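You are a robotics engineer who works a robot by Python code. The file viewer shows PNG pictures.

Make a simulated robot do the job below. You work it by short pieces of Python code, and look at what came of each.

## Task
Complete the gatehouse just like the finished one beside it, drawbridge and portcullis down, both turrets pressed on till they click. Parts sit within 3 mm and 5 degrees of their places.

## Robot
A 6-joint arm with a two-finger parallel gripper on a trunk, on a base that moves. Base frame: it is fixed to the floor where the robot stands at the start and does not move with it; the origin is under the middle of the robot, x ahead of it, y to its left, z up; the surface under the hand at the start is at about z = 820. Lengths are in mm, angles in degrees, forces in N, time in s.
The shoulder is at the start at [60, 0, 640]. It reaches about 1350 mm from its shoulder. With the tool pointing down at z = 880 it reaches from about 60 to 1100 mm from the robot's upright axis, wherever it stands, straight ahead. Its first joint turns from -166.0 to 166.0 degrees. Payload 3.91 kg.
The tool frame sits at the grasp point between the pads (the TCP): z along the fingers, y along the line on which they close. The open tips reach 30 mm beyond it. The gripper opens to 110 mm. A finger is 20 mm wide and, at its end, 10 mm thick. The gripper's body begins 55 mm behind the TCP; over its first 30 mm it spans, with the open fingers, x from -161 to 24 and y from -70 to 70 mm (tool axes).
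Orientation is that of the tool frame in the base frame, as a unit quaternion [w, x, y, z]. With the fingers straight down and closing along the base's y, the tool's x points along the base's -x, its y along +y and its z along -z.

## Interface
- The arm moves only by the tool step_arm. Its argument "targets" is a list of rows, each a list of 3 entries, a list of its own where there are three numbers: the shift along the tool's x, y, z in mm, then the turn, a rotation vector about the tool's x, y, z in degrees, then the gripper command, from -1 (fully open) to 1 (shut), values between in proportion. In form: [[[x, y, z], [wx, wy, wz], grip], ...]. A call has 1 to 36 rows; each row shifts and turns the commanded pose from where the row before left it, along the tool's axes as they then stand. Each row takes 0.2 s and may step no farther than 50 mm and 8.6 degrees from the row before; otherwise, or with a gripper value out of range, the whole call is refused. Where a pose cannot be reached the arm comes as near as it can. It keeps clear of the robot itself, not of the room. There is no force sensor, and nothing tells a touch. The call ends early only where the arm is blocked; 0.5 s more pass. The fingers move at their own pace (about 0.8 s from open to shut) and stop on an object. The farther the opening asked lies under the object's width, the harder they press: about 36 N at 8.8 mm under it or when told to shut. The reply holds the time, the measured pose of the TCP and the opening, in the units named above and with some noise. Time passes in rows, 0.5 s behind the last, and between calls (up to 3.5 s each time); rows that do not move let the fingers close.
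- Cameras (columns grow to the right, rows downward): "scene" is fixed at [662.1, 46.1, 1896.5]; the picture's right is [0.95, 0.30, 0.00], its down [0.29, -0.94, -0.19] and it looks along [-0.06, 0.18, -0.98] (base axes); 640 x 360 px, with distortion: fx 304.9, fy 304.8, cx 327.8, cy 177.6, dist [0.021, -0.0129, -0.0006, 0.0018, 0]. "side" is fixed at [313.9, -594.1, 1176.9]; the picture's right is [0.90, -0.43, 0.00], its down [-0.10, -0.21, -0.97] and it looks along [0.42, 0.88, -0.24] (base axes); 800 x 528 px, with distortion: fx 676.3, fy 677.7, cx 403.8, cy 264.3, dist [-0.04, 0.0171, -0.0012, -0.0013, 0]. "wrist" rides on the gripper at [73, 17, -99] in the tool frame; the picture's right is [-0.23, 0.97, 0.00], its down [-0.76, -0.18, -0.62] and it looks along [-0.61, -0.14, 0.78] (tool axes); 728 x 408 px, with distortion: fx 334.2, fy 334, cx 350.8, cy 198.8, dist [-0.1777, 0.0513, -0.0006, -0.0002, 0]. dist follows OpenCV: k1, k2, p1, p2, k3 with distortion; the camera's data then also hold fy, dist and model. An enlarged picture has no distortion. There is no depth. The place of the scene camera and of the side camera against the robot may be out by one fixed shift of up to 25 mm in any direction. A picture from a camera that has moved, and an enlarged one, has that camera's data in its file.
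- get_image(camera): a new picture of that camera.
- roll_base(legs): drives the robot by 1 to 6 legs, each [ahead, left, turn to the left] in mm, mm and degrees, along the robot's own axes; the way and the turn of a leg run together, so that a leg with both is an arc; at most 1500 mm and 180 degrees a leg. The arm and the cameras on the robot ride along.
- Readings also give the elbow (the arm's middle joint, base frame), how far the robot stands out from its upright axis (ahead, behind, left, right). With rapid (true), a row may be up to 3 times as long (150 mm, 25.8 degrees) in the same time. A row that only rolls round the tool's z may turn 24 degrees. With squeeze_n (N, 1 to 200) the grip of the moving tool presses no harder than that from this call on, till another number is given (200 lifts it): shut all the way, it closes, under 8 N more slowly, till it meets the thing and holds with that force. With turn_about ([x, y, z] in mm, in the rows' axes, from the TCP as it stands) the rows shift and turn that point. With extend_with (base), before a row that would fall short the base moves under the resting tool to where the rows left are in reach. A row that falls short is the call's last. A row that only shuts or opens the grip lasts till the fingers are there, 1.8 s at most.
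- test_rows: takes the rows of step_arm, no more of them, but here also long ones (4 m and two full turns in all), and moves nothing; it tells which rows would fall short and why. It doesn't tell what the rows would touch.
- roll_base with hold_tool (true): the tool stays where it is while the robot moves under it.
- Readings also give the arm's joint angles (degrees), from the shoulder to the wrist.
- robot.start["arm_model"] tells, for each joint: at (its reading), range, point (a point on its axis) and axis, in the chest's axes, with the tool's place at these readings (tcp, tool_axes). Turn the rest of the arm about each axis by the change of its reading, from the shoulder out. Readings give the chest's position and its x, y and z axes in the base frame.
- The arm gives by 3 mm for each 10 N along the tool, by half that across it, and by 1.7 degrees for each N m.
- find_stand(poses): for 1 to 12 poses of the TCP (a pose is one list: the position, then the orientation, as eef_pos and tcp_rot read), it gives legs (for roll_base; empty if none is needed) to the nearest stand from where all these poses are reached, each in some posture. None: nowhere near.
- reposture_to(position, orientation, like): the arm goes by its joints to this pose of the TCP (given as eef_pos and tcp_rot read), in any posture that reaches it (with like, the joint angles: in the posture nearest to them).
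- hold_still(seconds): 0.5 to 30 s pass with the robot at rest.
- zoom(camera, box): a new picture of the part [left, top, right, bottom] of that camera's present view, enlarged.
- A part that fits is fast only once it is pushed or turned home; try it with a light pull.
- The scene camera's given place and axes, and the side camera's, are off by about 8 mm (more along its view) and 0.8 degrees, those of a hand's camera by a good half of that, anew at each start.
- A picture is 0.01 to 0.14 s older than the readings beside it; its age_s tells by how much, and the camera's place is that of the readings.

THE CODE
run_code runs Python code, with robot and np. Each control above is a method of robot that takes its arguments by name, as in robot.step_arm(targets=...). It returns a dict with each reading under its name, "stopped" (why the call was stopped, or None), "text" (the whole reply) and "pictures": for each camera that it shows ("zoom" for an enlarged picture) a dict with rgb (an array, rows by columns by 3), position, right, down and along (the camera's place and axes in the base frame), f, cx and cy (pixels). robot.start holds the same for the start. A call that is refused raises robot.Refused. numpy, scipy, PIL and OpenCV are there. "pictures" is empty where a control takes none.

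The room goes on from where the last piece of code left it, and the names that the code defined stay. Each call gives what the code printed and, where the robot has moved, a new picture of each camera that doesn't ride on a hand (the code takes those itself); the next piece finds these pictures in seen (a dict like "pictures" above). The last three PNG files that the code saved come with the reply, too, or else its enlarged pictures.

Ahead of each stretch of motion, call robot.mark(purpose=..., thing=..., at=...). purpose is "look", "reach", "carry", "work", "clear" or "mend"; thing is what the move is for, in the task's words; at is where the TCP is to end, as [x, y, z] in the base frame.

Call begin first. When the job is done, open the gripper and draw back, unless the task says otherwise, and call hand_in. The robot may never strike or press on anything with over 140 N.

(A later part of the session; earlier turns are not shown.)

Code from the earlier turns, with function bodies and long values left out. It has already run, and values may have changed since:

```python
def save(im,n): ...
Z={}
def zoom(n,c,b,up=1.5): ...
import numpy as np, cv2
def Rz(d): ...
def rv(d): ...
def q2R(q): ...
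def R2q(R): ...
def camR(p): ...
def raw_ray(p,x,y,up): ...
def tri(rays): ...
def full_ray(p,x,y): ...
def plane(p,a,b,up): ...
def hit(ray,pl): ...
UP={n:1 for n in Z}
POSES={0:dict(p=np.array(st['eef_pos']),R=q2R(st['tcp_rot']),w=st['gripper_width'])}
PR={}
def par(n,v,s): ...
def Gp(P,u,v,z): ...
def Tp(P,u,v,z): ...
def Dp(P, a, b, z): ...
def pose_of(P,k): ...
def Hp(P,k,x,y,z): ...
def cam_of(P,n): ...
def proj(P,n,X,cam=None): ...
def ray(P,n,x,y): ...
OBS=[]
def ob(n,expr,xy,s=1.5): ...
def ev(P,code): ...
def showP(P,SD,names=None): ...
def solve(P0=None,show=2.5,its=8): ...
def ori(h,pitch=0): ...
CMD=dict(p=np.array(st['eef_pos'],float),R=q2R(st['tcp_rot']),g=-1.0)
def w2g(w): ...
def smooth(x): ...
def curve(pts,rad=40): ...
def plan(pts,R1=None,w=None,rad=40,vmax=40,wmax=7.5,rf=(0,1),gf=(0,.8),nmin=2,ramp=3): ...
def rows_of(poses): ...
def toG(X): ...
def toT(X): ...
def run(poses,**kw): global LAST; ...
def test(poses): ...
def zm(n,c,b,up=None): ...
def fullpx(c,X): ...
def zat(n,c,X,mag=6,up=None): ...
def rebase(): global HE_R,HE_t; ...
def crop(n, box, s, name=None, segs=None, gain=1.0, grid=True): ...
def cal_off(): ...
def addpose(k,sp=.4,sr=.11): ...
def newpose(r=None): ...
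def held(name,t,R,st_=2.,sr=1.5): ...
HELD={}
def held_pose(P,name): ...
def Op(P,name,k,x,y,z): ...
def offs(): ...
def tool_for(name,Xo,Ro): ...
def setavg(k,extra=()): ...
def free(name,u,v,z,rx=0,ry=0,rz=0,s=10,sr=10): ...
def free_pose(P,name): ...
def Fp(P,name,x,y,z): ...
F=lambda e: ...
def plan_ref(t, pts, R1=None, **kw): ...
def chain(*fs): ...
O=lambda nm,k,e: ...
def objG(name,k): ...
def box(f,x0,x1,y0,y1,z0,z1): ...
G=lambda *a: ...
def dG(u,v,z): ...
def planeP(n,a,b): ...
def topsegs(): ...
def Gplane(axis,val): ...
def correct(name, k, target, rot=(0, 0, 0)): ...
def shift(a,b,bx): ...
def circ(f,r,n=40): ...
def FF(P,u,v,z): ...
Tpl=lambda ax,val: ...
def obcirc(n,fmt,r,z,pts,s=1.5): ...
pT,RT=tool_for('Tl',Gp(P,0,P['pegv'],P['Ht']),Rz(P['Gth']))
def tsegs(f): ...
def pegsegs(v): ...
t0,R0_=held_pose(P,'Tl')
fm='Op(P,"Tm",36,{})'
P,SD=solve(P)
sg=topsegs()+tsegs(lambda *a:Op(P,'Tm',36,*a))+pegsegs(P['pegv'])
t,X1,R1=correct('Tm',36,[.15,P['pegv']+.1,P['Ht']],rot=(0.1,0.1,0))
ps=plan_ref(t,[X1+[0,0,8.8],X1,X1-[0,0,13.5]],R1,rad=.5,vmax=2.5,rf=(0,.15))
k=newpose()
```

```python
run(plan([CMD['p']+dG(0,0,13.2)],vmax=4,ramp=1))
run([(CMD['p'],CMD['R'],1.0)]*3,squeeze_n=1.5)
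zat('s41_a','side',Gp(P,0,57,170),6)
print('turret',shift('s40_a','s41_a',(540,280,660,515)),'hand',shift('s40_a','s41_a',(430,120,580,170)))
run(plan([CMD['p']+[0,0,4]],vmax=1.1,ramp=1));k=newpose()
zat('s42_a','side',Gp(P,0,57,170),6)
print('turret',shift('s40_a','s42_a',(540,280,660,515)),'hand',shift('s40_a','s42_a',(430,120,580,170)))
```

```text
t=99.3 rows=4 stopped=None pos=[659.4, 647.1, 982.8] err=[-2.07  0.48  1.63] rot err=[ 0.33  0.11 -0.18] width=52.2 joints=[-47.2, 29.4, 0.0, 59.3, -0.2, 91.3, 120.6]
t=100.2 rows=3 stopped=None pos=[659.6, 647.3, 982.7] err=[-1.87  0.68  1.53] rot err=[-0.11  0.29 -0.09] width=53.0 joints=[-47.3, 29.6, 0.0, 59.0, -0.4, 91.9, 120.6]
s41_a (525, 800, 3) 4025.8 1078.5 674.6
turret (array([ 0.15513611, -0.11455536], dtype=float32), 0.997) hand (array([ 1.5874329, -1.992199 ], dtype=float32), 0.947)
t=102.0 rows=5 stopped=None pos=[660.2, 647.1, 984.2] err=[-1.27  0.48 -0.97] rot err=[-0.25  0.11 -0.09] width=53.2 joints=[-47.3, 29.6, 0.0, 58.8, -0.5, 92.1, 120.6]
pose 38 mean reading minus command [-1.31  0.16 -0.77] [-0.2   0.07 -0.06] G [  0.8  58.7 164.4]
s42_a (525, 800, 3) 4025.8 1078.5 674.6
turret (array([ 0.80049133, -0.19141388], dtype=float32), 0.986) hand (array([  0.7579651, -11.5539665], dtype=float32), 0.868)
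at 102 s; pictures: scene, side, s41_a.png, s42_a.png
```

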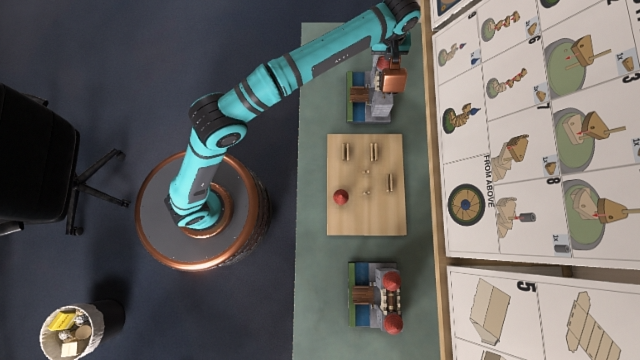

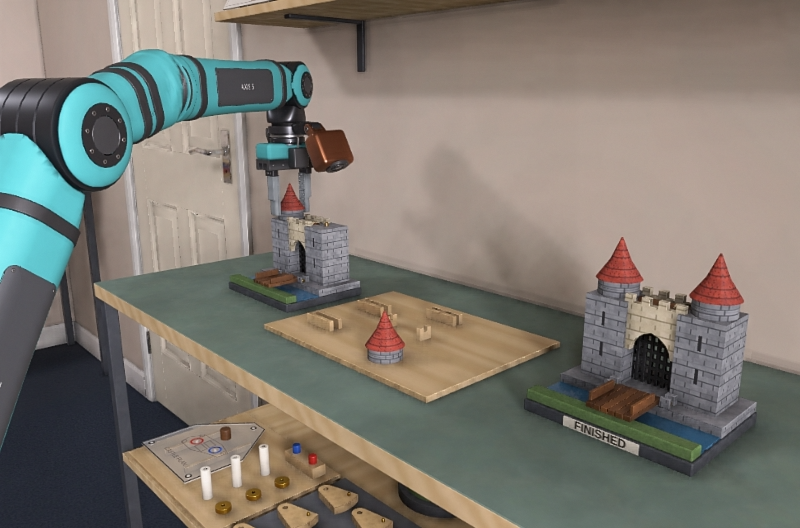

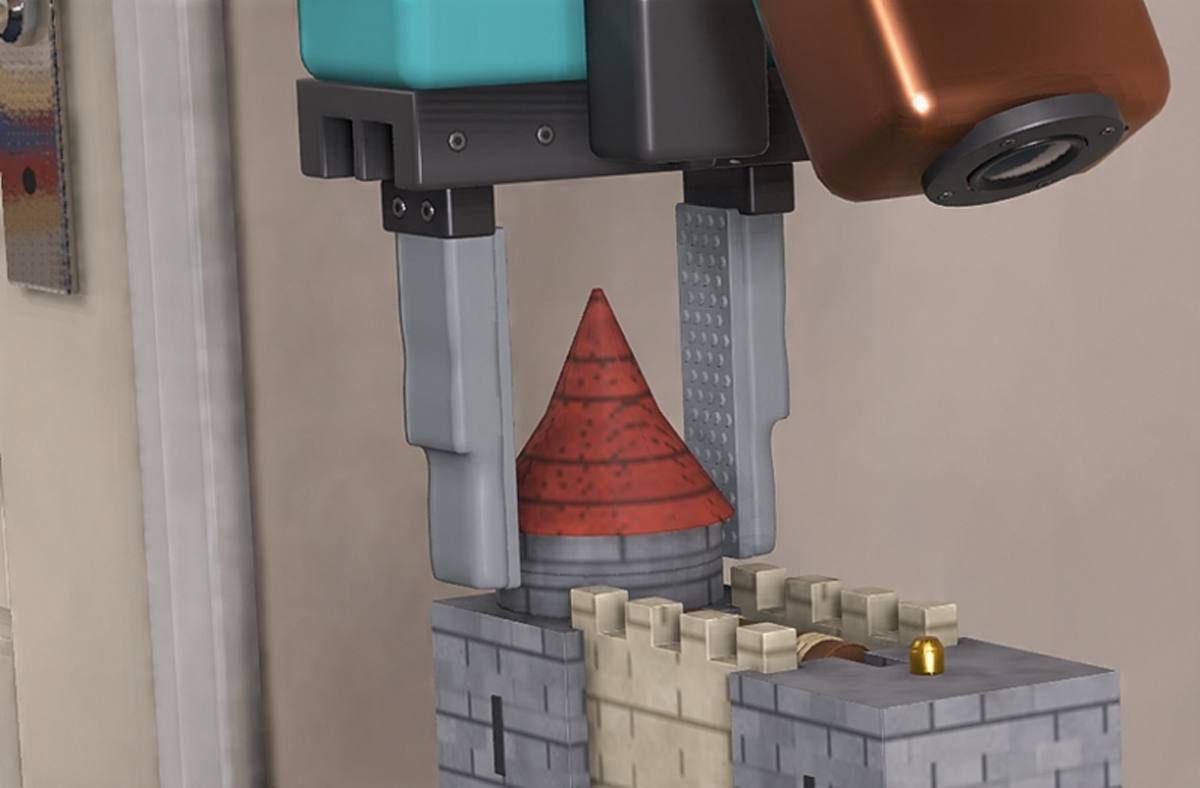

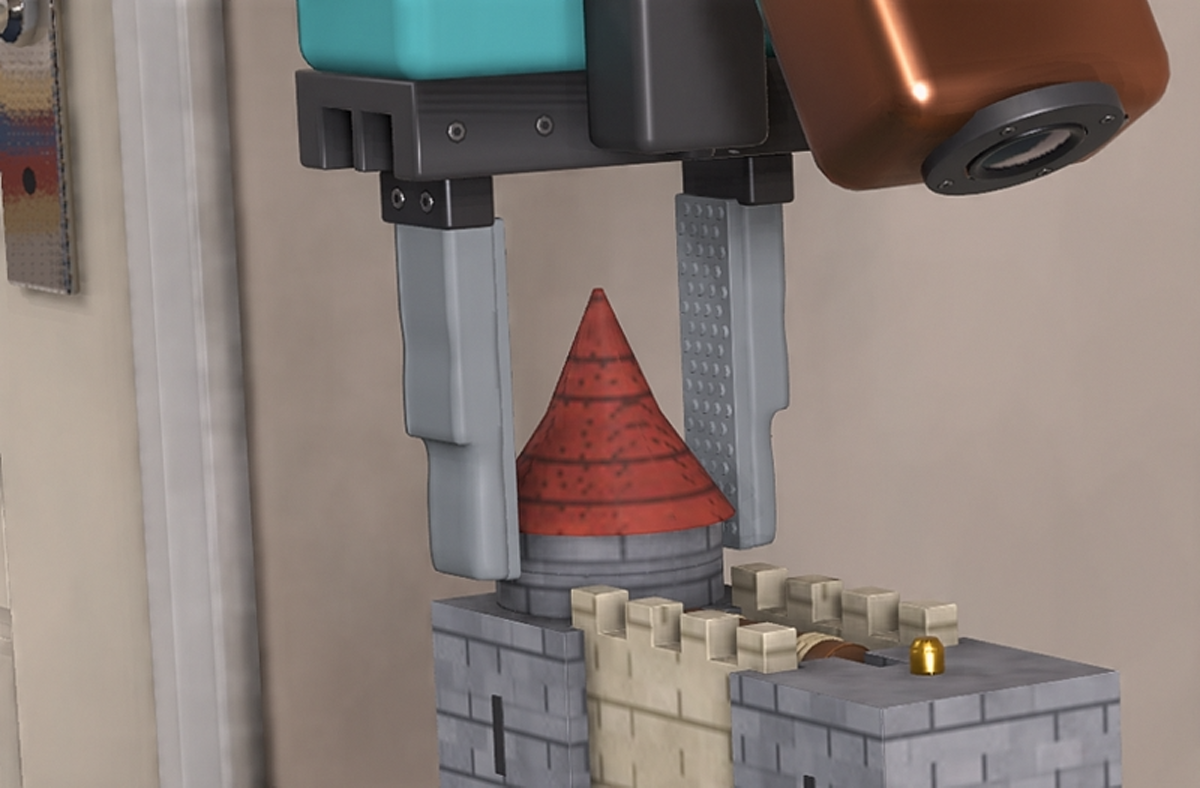

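```python
robot.mark(purpose='clear',thing='left turret',at=(CMD['p']+dG(0,-45,18)).round(1).tolist())
run([(CMD['p'],CMD['R'],w2g(68))]);k=newpose()
zat('s43_a','side',Gp(P,0,57,170),6);zm('c43_a','scene',[318,62,424,122])
print('turret',shift('s40_a','s43_a',(540,280,660,515)),'left tower',shift('s32_a','s43_a',(425,625,580,780)),'right tower',shift('s32_a','s43_a',(860,630,1130,780)),'door',shift('s32_a','s43_a',(2,100,120,300)))
print('base from above',shift('c_unf2','c43_a',(345,560,660,712)))
```

```text
t=102.6 rows=1 stopped=None pos=[660.5, 646.9, 985.4] err=[-0.97  0.28  0.23] rot err=[-0.13 -0.12 -0.09] width=68.1 joints=[-47.3, 29.6, 0.0, 58.7, -0.7, 91.9, 120.6]
pose 39 mean reading minus command [-0.65 -0.49  0.45] [-0.14 -0.22 -0.05] G [  1.3  57.8 165.6]
s43_a (525, 800, 3) 4025.8 1078.5 674.6
c43_a (358, 640, 3) 1825.5 62.6 690.0
turret (array([ 0.5901947 , -0.22833252], dtype=float32), 0.98) left tower (array([0.81326294, 0.08940125], dtype=float32), 0.945) right tower (array([ 0.13916016, -0.07713318], dtype=float32), 0.997) door (array([ 0.1018281 , -0.01509476], dtype=float32), 0.999)
base from above (array([-0.42895508, -0.36553955], dtype=float32), 0.963)
at 103 s; pictures: scene, side, s43_a.png, c43_a.png
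```

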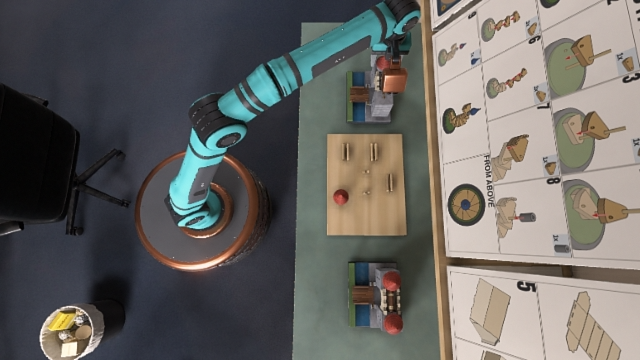

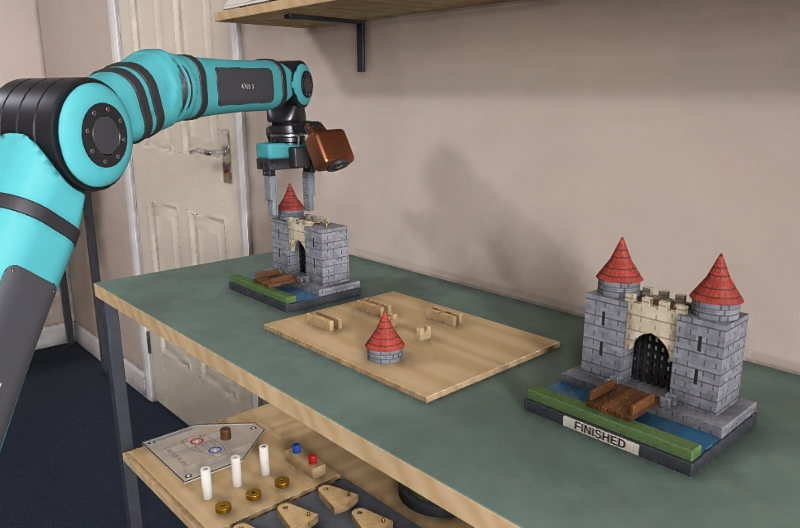

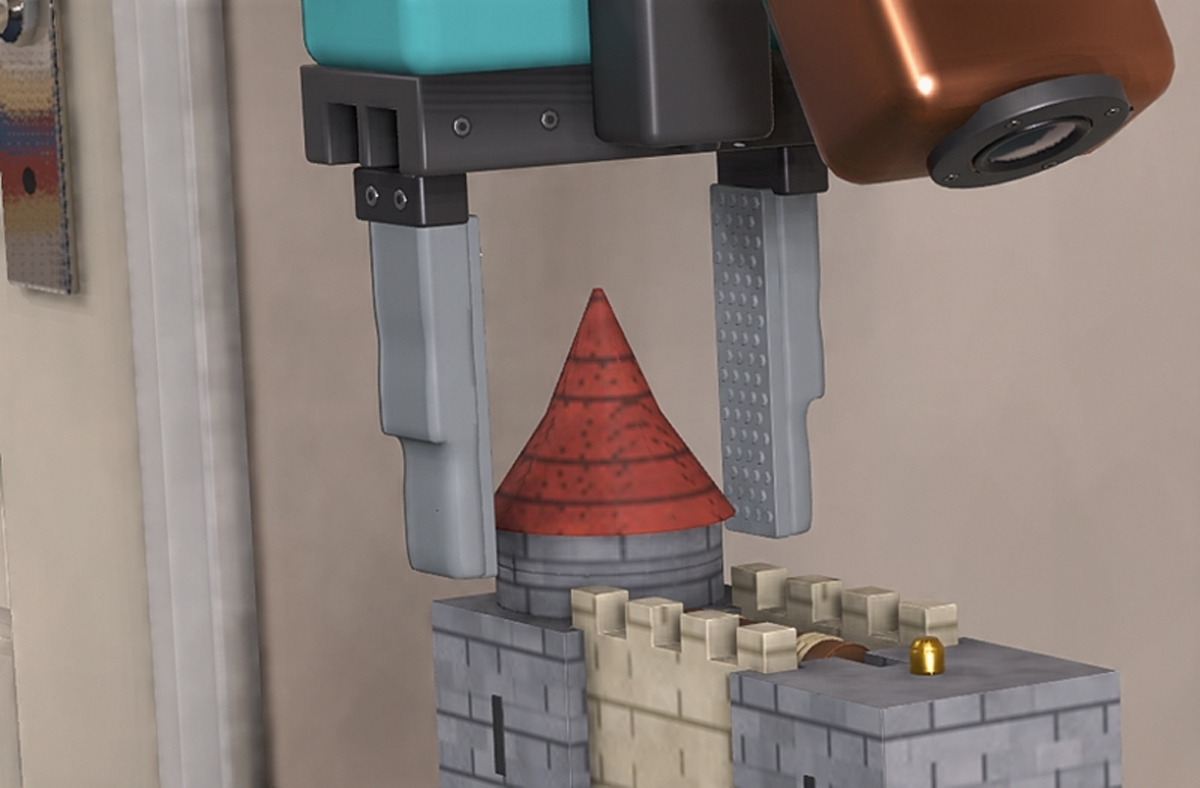

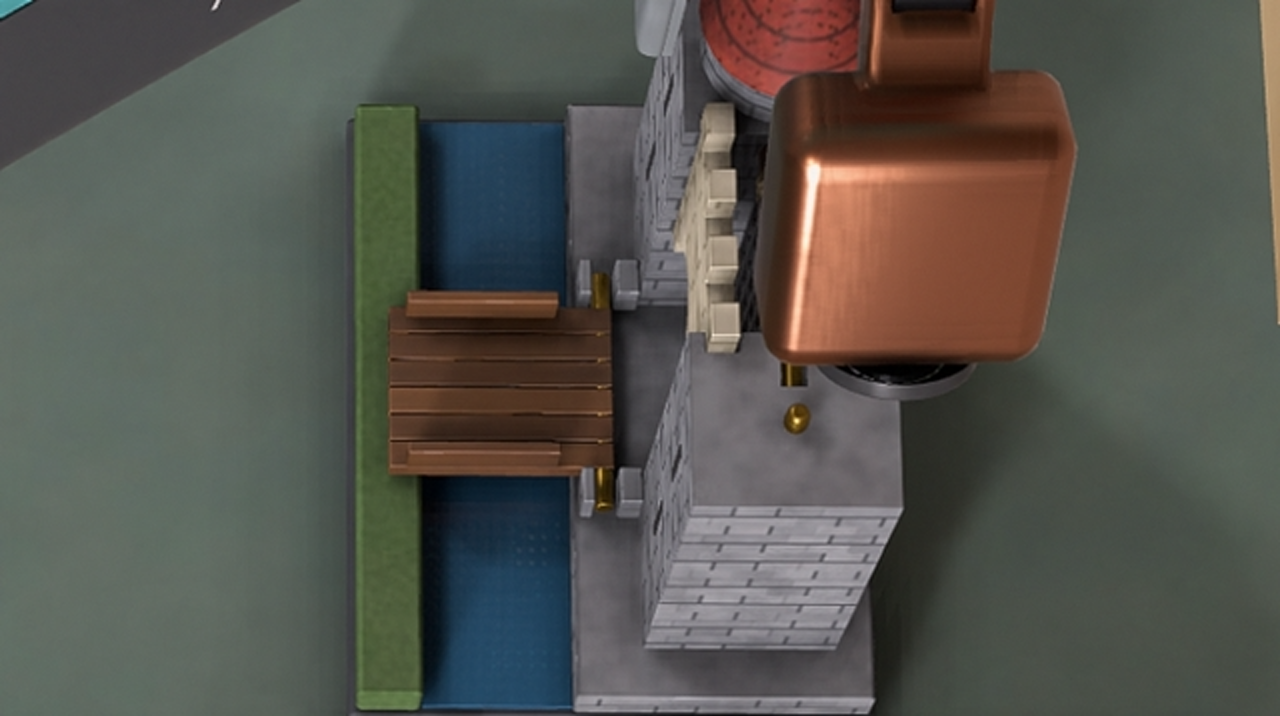

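```python
gT=Tp(P,P['T1u'],P['T1v'],4.5+30)
op=np.array([-1.9,-1.7,1.3]);oR=rv([.08,.05,-.2])
a1=Gp(P,0,5,184)-op;a2=Gp(P,-45,-120,184)-op;a4=gT-op;a3=a4+[0,0,108]
ps=plan([a1,a2,a3,a4],oR.T@ori(P['Tth']+90),w=68,rad=[20,50,45],vmax=36,ramp=5)
print(np.array([np.r_[toG(p+op+R@[0,0,30]),55*(1-g)] for p,R,g in ps]).round())
robot.mark(purpose='reach',thing='right turret',at=gT.round(1).tolist())
run(ps,squeeze_n=200);k=newpose();print(k,toT(POSES[k]['p']),P['T1u'],P['T1v'])
zm('w44_a','wrist',[170,10,570,280]);zat('s44_a','side',gT+[0,0,15],5);zat('s44_b','side',Gp(P,0,0,120),5)
```

```text
[[  -0.   52.  138.   68.]
 [  -0.   40.  142.   68.]
 [  -0.   22.  148.   68.]
 [  -4.   -4.  154.   68.]
 [ -15.  -36.  154.   68.]
 [ -27.  -69.  154.   68.]
 [ -39. -103.  153.   68.]
 [ -51. -137.  151.   68.]
 [ -63. -170.  147.   68.]
 [ -76. -204.  143.   68.]
 [ -88. -237.  138.   68.]
 [-100. -271.  134.   68.]
 [-112. -304.  129.   68.]
 [-124. -338.  125.   68.]
 [-135. -366.  107.   68.]
 [-138. -375.   75.   68.]
 [-138. -375.   49.   68.]
 [-138. -375.   29.   68.]
 [-138. -375.   17.   68.]
 [-138. -375.   12.   68.]]
t=107.1 rows=20 stopped=None pos=[648.6, 192.4, 862.0] err=[-5.09 -1.34  1.27] rot err=[-0.42  0.14 -0.45] width=68.1 joints=[-18.2, 4.4, 0.0, 107.2, -0.3, 68.4, 91.6]
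pose 40 mean reading minus command [-4.56 -1.46  1.2 ] [-0.33  0.15 -0.42] G [-140.3 -373.5   41.9]
40 [-90.38166537 -51.81646661  34.40451545] -87.90596013116055 -52.82220990972713
w44_a (409, 728, 3) 448.3 331.4 288.9
s44_a (525, 800, 3) 3348.5 493.1 -23.4
s44_b (525, 800, 3) 3348.5 874.9 456.5
at 107 s; pictures: scene, side, w44_a.png, s44_a.png, s44_b.png
```

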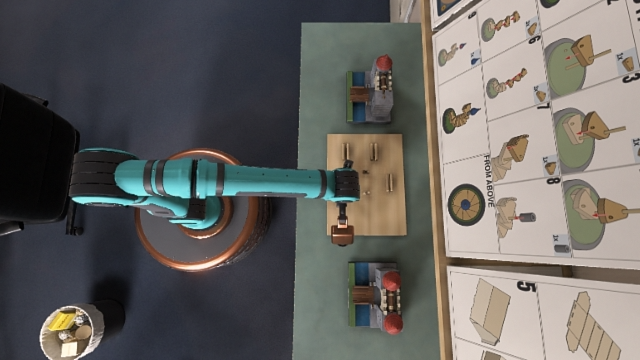

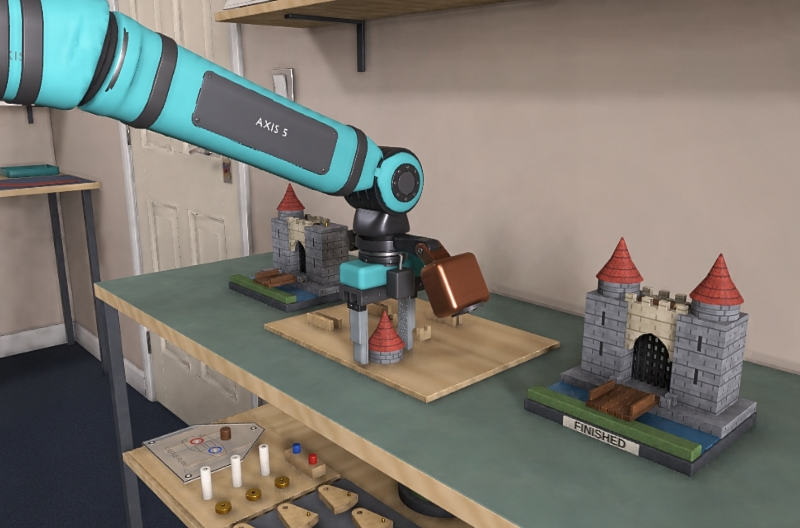

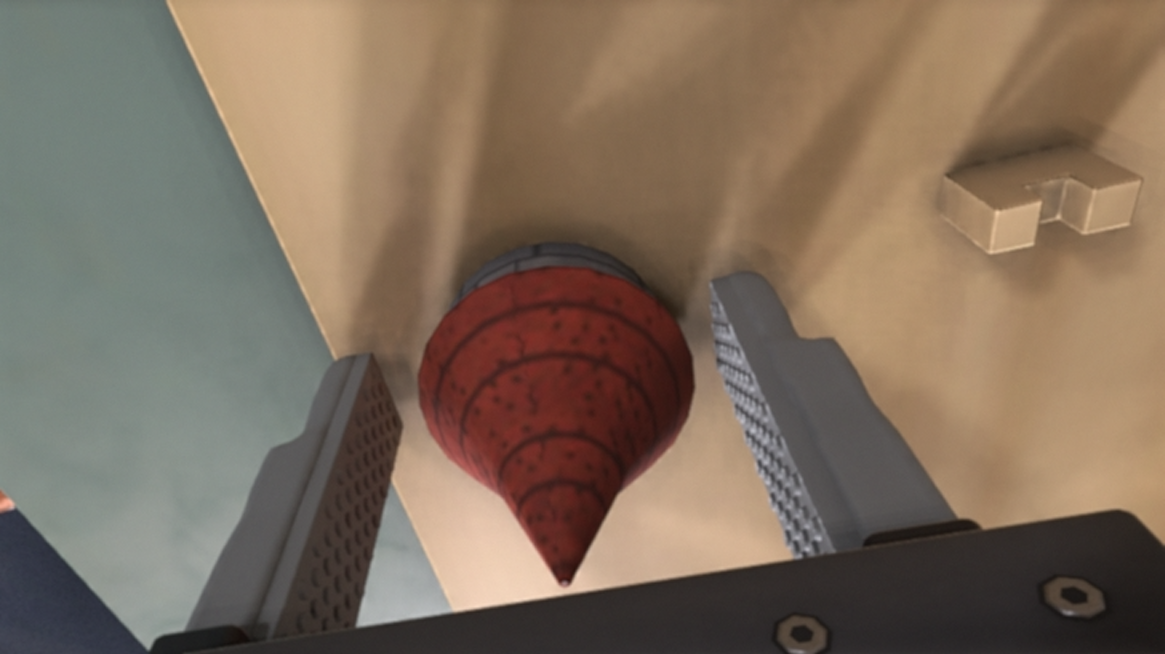

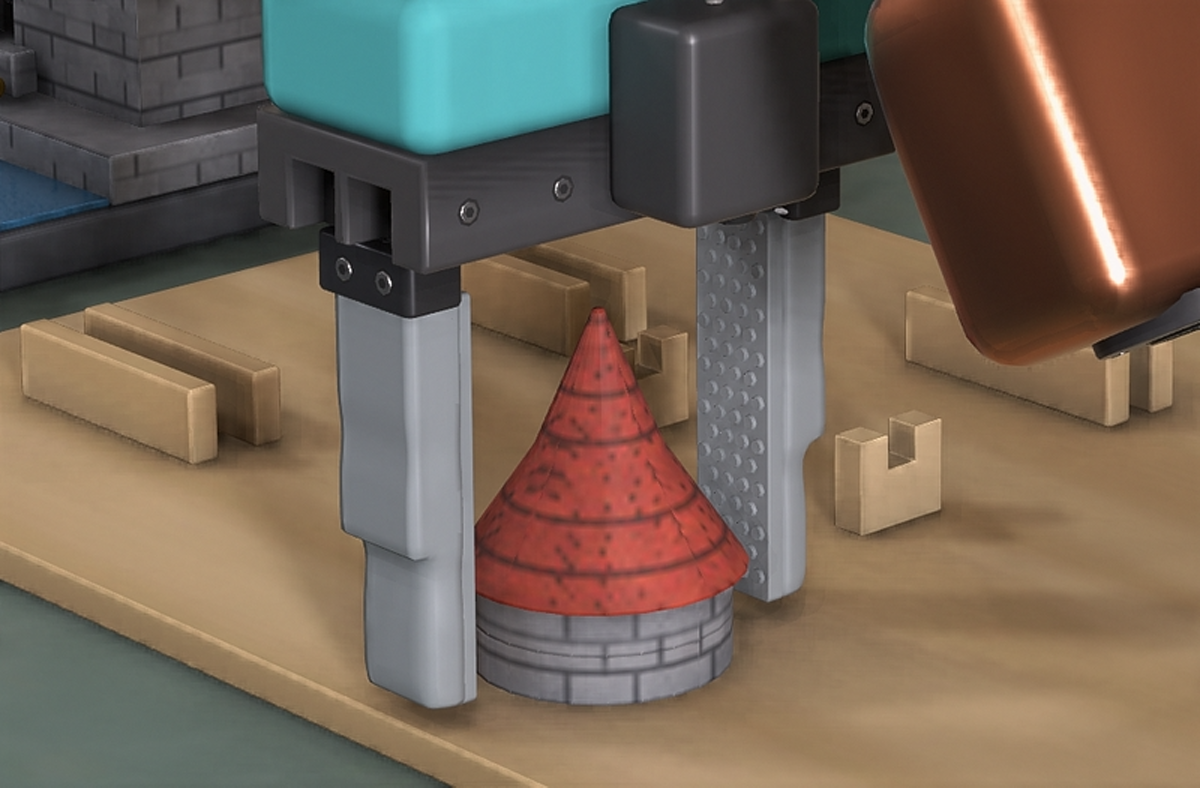

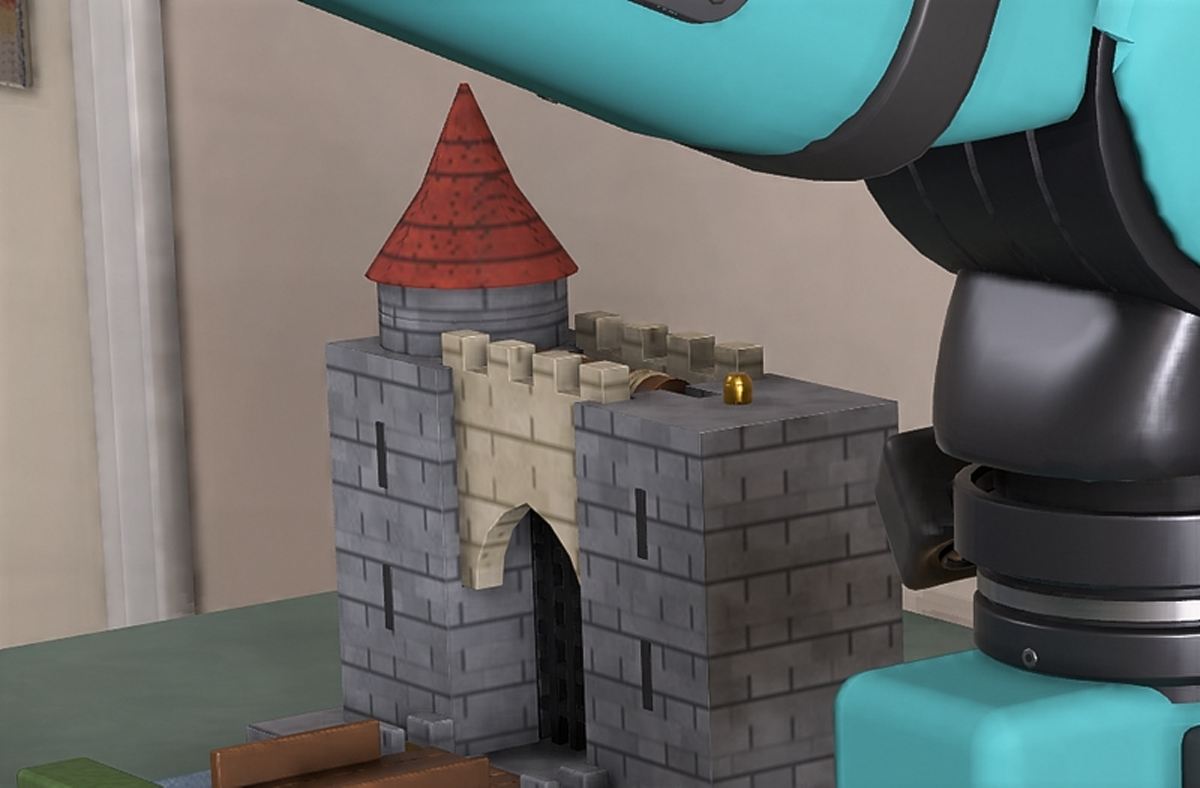

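```python
print([k for k in Z.keys()][-30:])
print(gT, toT(gT), toT(CMD['p']), toT(POSES[40]['p']))
print([ (o[0],o[1],o[3]) for o in OBS[-30:]])
crop('w44_a',[0,0,Z['w44_a']['rgb'].shape[1]*UP['w44_a'],Z['w44_a']['rgb'].shape[0]*UP['w44_a']],1,'a')
crop('s44_a',[0,0,Z['s44_a']['rgb'].shape[1]*UP['s44_a'],Z['s44_a']['rgb'].shape[0]*UP['s44_a']],1,'b')
```

```text
['s30_a', 'c30_a', 'w31_a', 's31_a', 'w32_a', 's32_a', 'c32_a', 'w33_a', 's33_a', 'w34_a', 's34_a', 's35_a', 's36_a', 'w36_a', 'c36_a', 's36_b', 's37_a', 's38_a', 'w39_a', 's39_a', 'c39_a', 'w40_a', 's40_a', 's41_a', 's42_a', 's43_a', 'c43_a', 'w44_a', 's44_a', 's44_b']
[651.79226432 192.04088002 862.03090492] [-87.90596013 -52.82220991  34.5       ] [-85.5920415  -51.75179852  33.2       ] [-90.38166537 -51.81646661  34.40451545]
[('s32_a', 'G(a,-vo,Ht)', array([1117.,  671.])), ('s32_a', 'G(-a,-vo,Ht)', array([882., 708.])), ('c32_a', 'H(32,-sx,-sy2,sz)', array([533., 128.])), ('c32_a', 'H(32,-sx,-sy1,sz)', array([616., 128.])), ('c32_a', 'H(32,-sx,sy2,sz)', array([898., 131.])), ('w39_a', 'G(-a,vo,Ht)', array([391., 250.])), ('w39_a', 'G(a,vo,Ht)', array([660., 189.])), ('w39_a', 'G(-a,vo,Hp)', array([443., 129.])), ('w39_a', 'G(a,vo,Hp)', array([621.,  87.])), ('w39_a', 'G(pfu,pv,Hp)', array([368.,  93.])), ('w39_a', 'G(bu0,pv,Hb)', array([181., 144.])), ('w39_a', 'G(pbu,-pv,Hp)', array([705., 500.])), ('w39_a', 'Op(P,"Tm",36,0,0,Tuh)', array([553., 571.])), ('s39_a', 'Op(P,"Tm",36,0,0,Tuh)', array([597., 246.])), ('s39_a', 'H(36,-sx,-sy2,sz)', array([456.,  95.])), ('s39_a', 'H(36,-sx,-sy1,sz)', array([545.,  89.])), ('c39_a', 'H(36,-sx,-sy2,sz)', array([534., 120.])), ('c39_a', 'H(36,-sx,-sy1,sz)', array([617., 121.])), ('c39_a', 'H(36,-sx,sy2,sz)', array([900., 125.])), ('s39_a', 'Op(P,"Tm",36,rb*np.cos(ang1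),rb*np.sin(ang1),0)', array([492.5, 560. ])), ('s39_a', 'Op(P,"Tm",36,rb*np.cos(ang2),rb*np.sin(ang2),0)', array([720., 553.])), ('s39_a', 'Op(P,"Tm",36,rb*np.cos(ang3),rb*np.sin(ang3),0)', array([600., 575.])), ('s39_a', 'Op(P,"Tm",36,rb*np.cos(ang4),rb*np.sin(ang4),0)', array([660., 572.])), ('s39_a', 'Op(P,"Tm",36,rr*np.cos(ang5),rr*np.sin(ang5),hr)', array([732., 471.])), ('s39_a', 'Op(P,"Tm",36,rr*np.cos(ang6),rr*np.sin(ang6),hr)', array([600., 493.])), ('w39_a', 'Op(P,"Tm",36,rr*np.cos(ang7),rr*np.sin(ang7),hr)', array([550., 262.])), ('w39_a', 'Op(P,"Tm",36,rr*np.cos(ang8),rr*np.sin(ang8),hr)', array([415., 372.])), ('w39_a', 'Op(P,"Tm",36,rr*np.cos(ang9),rr*np.sin(ang9),hr)', array([470., 281.])), ('w39_a', 'Op(P,"Tm",36,rr*np.cos(ang10),rr*np.sin(ang10),hr)', array([640., 291.])), ('w39_a', 'Op(P,"Tm",36,rb*np.cos(ang11),rb*np.sin(ang11),0)', array([548., 238.]))]
at 107 s; pictures: a.png, b.png
```

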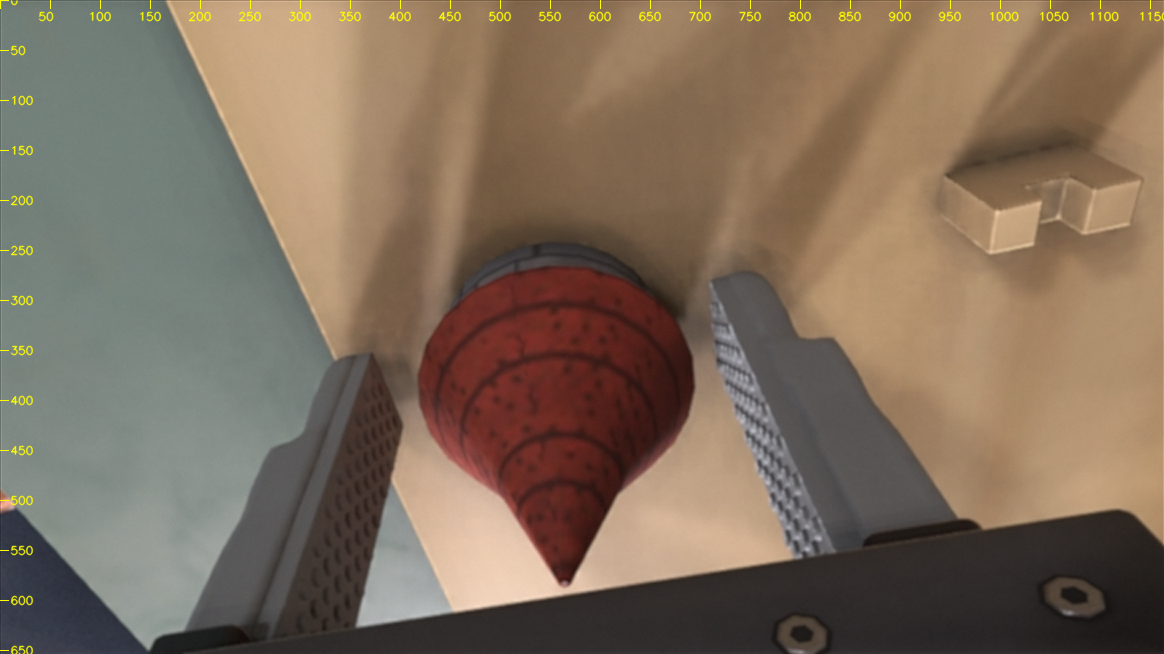

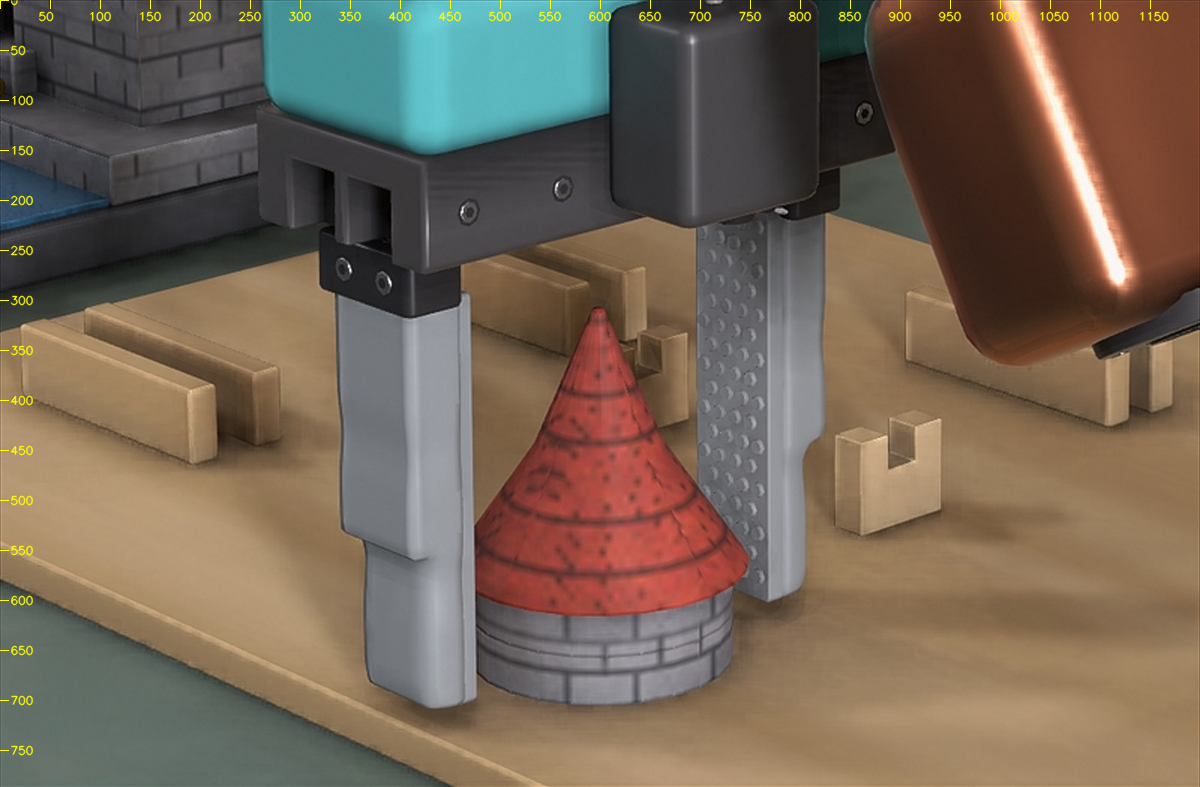

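```python
robot.mark(purpose='reach',thing='right turret',at=[float(x) for x in gT])
ps=plan([CMD['p']+dG(1.8,-0.4,0)],w=60,vmax=1.2,gf=(0,1))
ps+= [(ps[-1][0],ps[-1][1],1.0)]
r=run(ps)
k=newpose(r)
zm('w45_a','wrist',[170,10,570,280]);zat('s45_a','side',POSES[k]['p'])
setavg(k,[Z['w45_a']])
print(toT(POSES[k]['p']))
crop('w45_a',[0,0,1160,650],1,'a');crop('s45_a',[0,0,1200,790],1,'b')
```

```text
t=108.5 rows=3 stopped=None pos=[652.7, 193.7, 862.2] err=[-2.83 -0.17  1.47] rot err=[ 0.1  -0.11 -0.27] width=51.8 joints=[-18.2, 4.5, 0.0, 107.0, -0.1, 68.1, 91.5]
pose 41 mean reading minus command [-2.99  0.21  1.4 ] [ 0.09 -0.21 -0.34] G [-136.5 -372.8   42.1]
w45_a (409, 728, 3) 448.3 331.4 288.9
s45_a (525, 800, 3) 4030.7 512.1 -141.1
[-86.58755482 -51.08399364  34.59700937]
at 109 s; pictures: scene, side, s45_a.png, a.png, b.png
```

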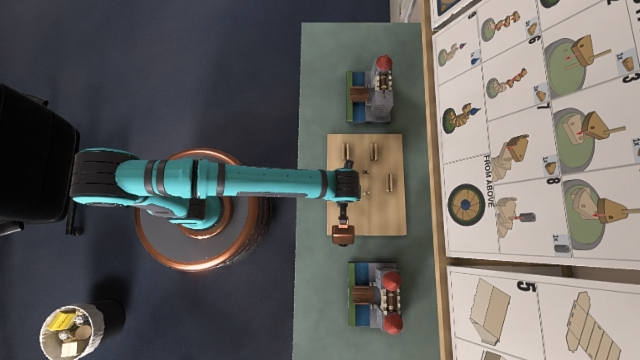

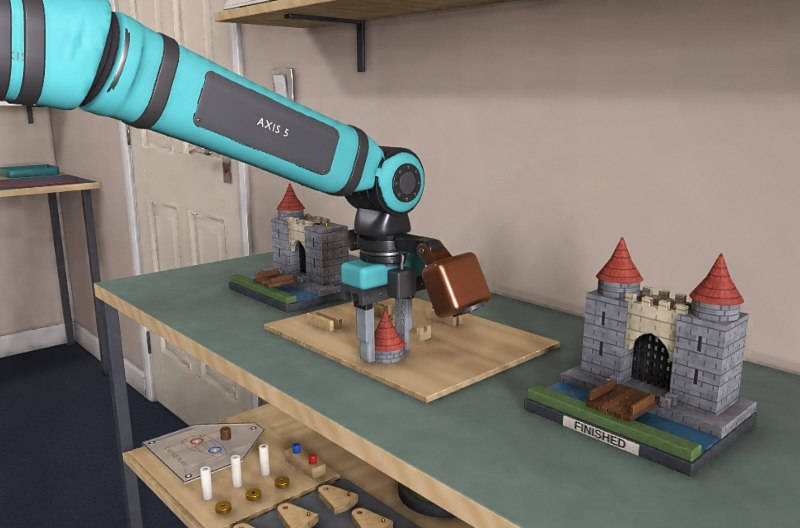

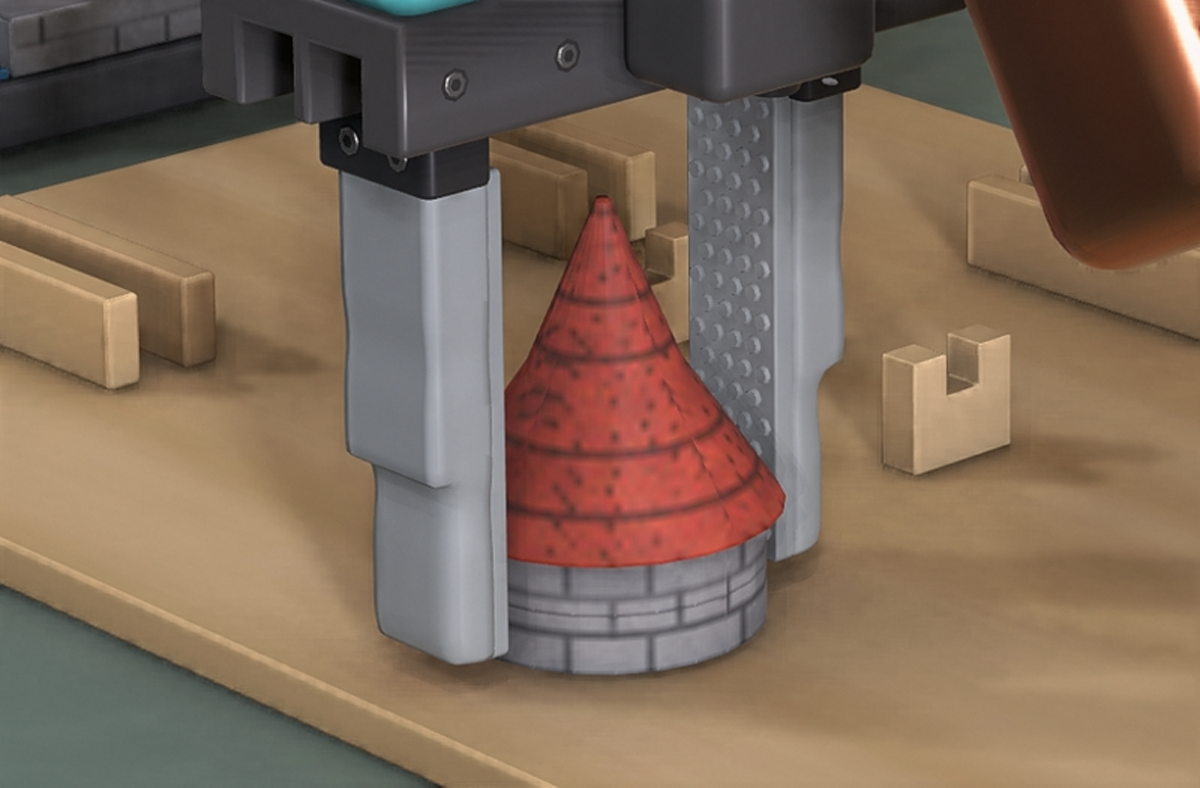

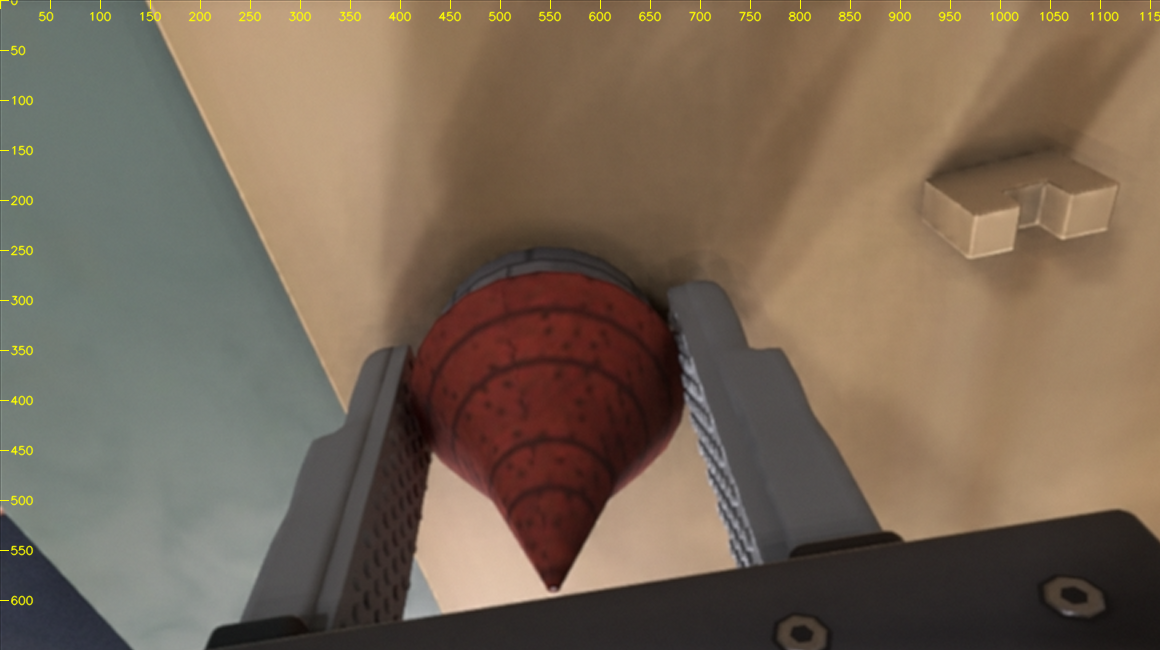

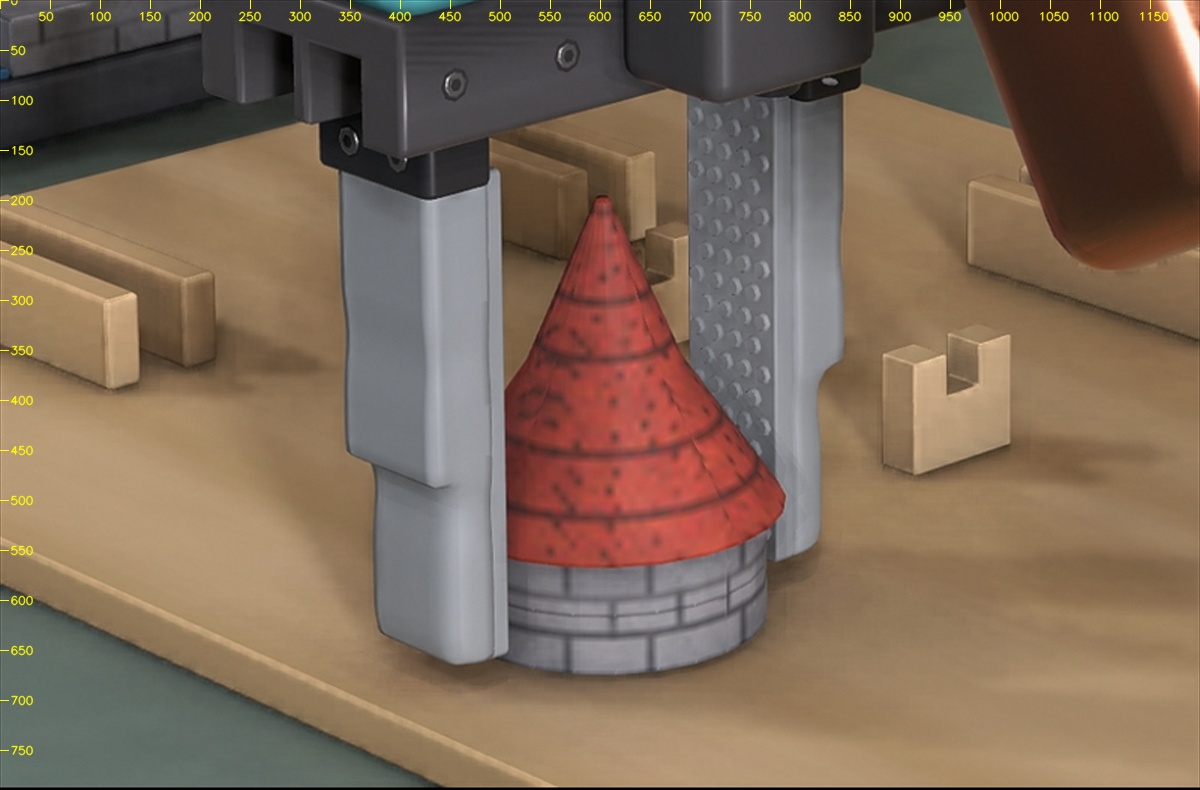

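```python
addpose(41)
p_,R_=pose_of(P,41)
held('Tr',R_.T@(Tp(P,P['T1u'],P['T1v'],0)-p_),R_.T@Rz(P['Tth']),1.5,.5)
ob('w45_a',O('Tr',41,'0,0,Tuh'),[553,588])
ob('s45_a',O('Tr',41,'0,0,Tuh'),[601,198])
ob('s45_a','H(41,-sx,-sy2,sz)',[455,84]);ob('s45_a','H(41,-sx,-sy1,sz)',[567,55])
print(HELD['Tr'],HELD['Tl'],held_pose(P,'Tl'),held_pose(P,'Tm'))
```

```text
(array([-1.70076058, -1.46458543, 34.59299132]), array([[ 0.00236729,  0.99999651, -0.00117266],
       [ 0.99998777, -0.00236218,  0.00434437],
       [ 0.00434159, -0.00118293, -0.99998988]])) (array([ 0.3244583 ,  1.13591884, 34.69703463]), array([[ 0.00209941,  0.9999961 ,  0.00183925],
       [ 0.99999718, -0.00209736, -0.00111703],
       [-0.00111317,  0.00184159, -0.99999768]])) (array([-0.09093788,  0.27456353, 33.8870767 ]), array([[ 2.10284504e-03,  9.99997760e-01, -2.41310703e-04],
       [ 9.99983144e-01, -2.10412015e-03, -5.41146400e-03],
       [-5.41195963e-03, -2.29927165e-04, -9.99985329e-01]])) (array([-0.88081723,  0.27060712, 37.14232154]), array([[ 0.00218902,  0.99995735, -0.00897246],
       [ 0.99998263, -0.00223799, -0.00545219],
       [-0.00547204, -0.00896037, -0.99994488]]))
at 109 s; pictures: none, as the robot has not moved
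```

```python
P,SD=solve(P,show=3.5,its=5)
print(held_pose(P,'Tr'),objG('Tr',41))
t,Rh=held_pose(P,'Tr')
op=np.array([-1.4,-0.4,1.3]);oR=rv([.05,0,-.2])
Xo=Gp(P,0,-P['pegv'],136.5)
RT=tool_for('Tr',Xo,Rz(P['Gth']))[1]
s0=CMD['p']+CMD['R']@t
ps=plan_ref(t,[s0+[0,0,70],Gp(P,-12,-125,156)-op,Gp(P,0,-P['pegv'],156)-op,Xo-op],oR.T@RT,rad=[55,40,14],vmax=24,rf=(.2,.8),ramp=6)
for p,R,g in ps: print(toG(p+R@t).round(1),g)
print(len(ps))
print(robot.test_rows(targets=rows_of(ps))['text'])
```

```text
rms 0.59 747 last step 0.001
(array([-1.50993145, -0.69028503, 33.89011392]), array([[ 2.36893894e-03,  9.99996915e-01, -7.46435773e-04],
       [ 9.99978847e-01, -2.36437326e-03,  6.05927920e-03],
       [ 6.05749565e-03, -7.60774046e-04, -9.99981364e-01]])) (array([-137.09906889, -374.37354275,    7.81923955]), array([-0.00204833,  0.07791466,  0.31340481]))
[-134.3 -375.4    9.5] 1.0
[-134.3 -375.4   16.1] 1.0
[-134.3 -375.3   26.6] 1.0
[-133.5 -373.7   40.8] 1.0
[-130.9 -368.5   57.9] 1.0
[-125.  -356.4   75.3] 1.0
[-116.2 -338.8   87.4] 1.0
[-106.4 -318.9   94.4] 1.0
[ -96.5 -298.9  100.6] 1.0
[ -86.6 -278.8  106.9] 1.0
[ -76.7 -258.8  113.1] 1.0
[ -66.8 -238.7  119.3] 1.0
[ -56.8 -218.7  125.6] 1.0
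[ -46.9 -198.6  131.8] 1.0
[ -37.  -178.6  138. ] 1.0
[ -27.1 -158.5  144.3] 1.0
[ -18.  -137.9  149.7] 1.0
[ -10.5 -116.2  153.2] 1.0
[ -5.2 -94.8 154.7] 1.0
[ -2.  -76.9 154.7] 1.0
[  0.4 -63.1 152.9] 1.0
[  1.4 -57.7 144.5] 1.0
[  1.5 -57.4 137.9] 1.0
[  1.5 -57.4 135.2] 1.0
24
every row is in reach
at 109 s; pictures: scene, side
```

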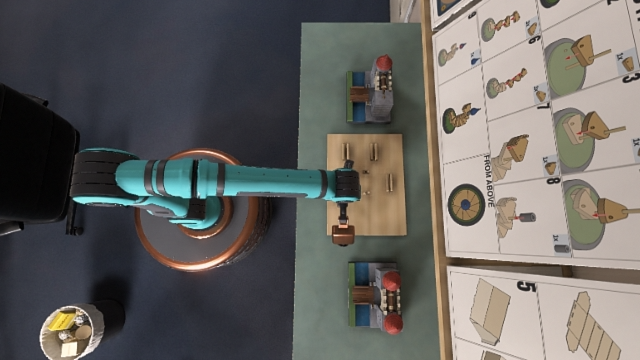

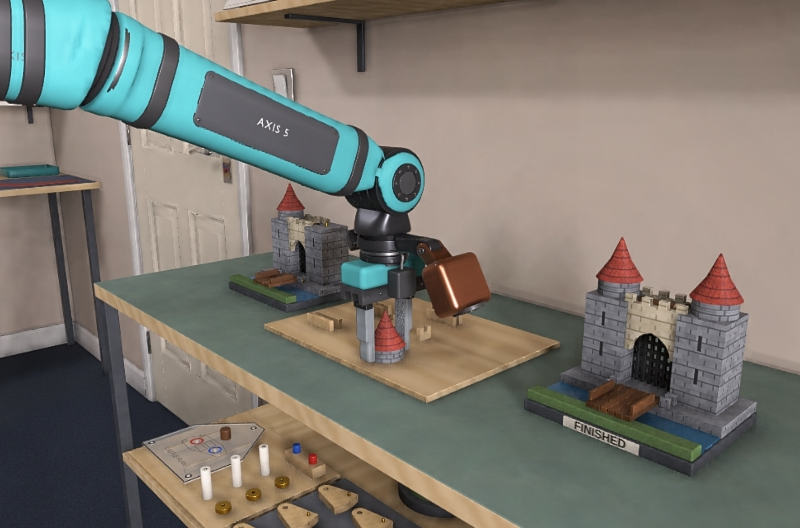

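```python
Xv=Gp(P,0,-P['pegv'],160)
zat('s45_b','side',Xv)
robot.mark(purpose='carry',thing='right turret',at=[float(x) for x in tool_for('Tr',Gp(P,0,-P['pegv'],P['Ht']),Rz(P['Gth']))[0]])
r=run(ps)
k=newpose(r)
zm('w46_a','wrist',[170,10,570,280]);zat('s46_a','side',Xv);zat('c46_a','scene',Xv,6)
setavg(k,[Z['w46_a']]);addpose(k)
for a in 'xyz': P[f'k{k}_p'+a]=0;P[f'k{k}_r'+a]=0
P[f'w{k}']=26.5
print(objG('Tr',k))
crop('s45_b',[0,0,1200,790],1,'c');crop('w46_a',[0,0,1160,650],1,'a');crop('s46_a',[0,0,1200,790],1,'b')
```

```text
s45_b (525, 800, 3) 4033.2 864.4 603.7
t=113.9 rows=24 stopped=None pos=[693.6, 537.1, 988.6] err=[-0.49 -0.36 -0.5 ] rot err=[0.01 0.18 0.17] width=51.8 joints=[-40.4, 23.1, 0.0, 68.4, -0.2, 88.1, 113.7]
pose 42 mean reading minus command [-1.2  -0.69 -0.  ] [-0.03  0.12  0.14] G [  0.6 -56.1 169.1]
w46_a (409, 728, 3) 448.3 331.4 288.9
s46_a (525, 800, 3) 4033.2 864.4 603.7
c46_a (358, 640, 3) 1823.0 -26.2 683.1
(array([ 4.09702695e-02, -5.76843373e+01,  1.35198177e+02]), array([-0.04448498,  0.13804328,  0.34455497]))
at 114 s; pictures: scene, side, c.png, a.png, b.png
```

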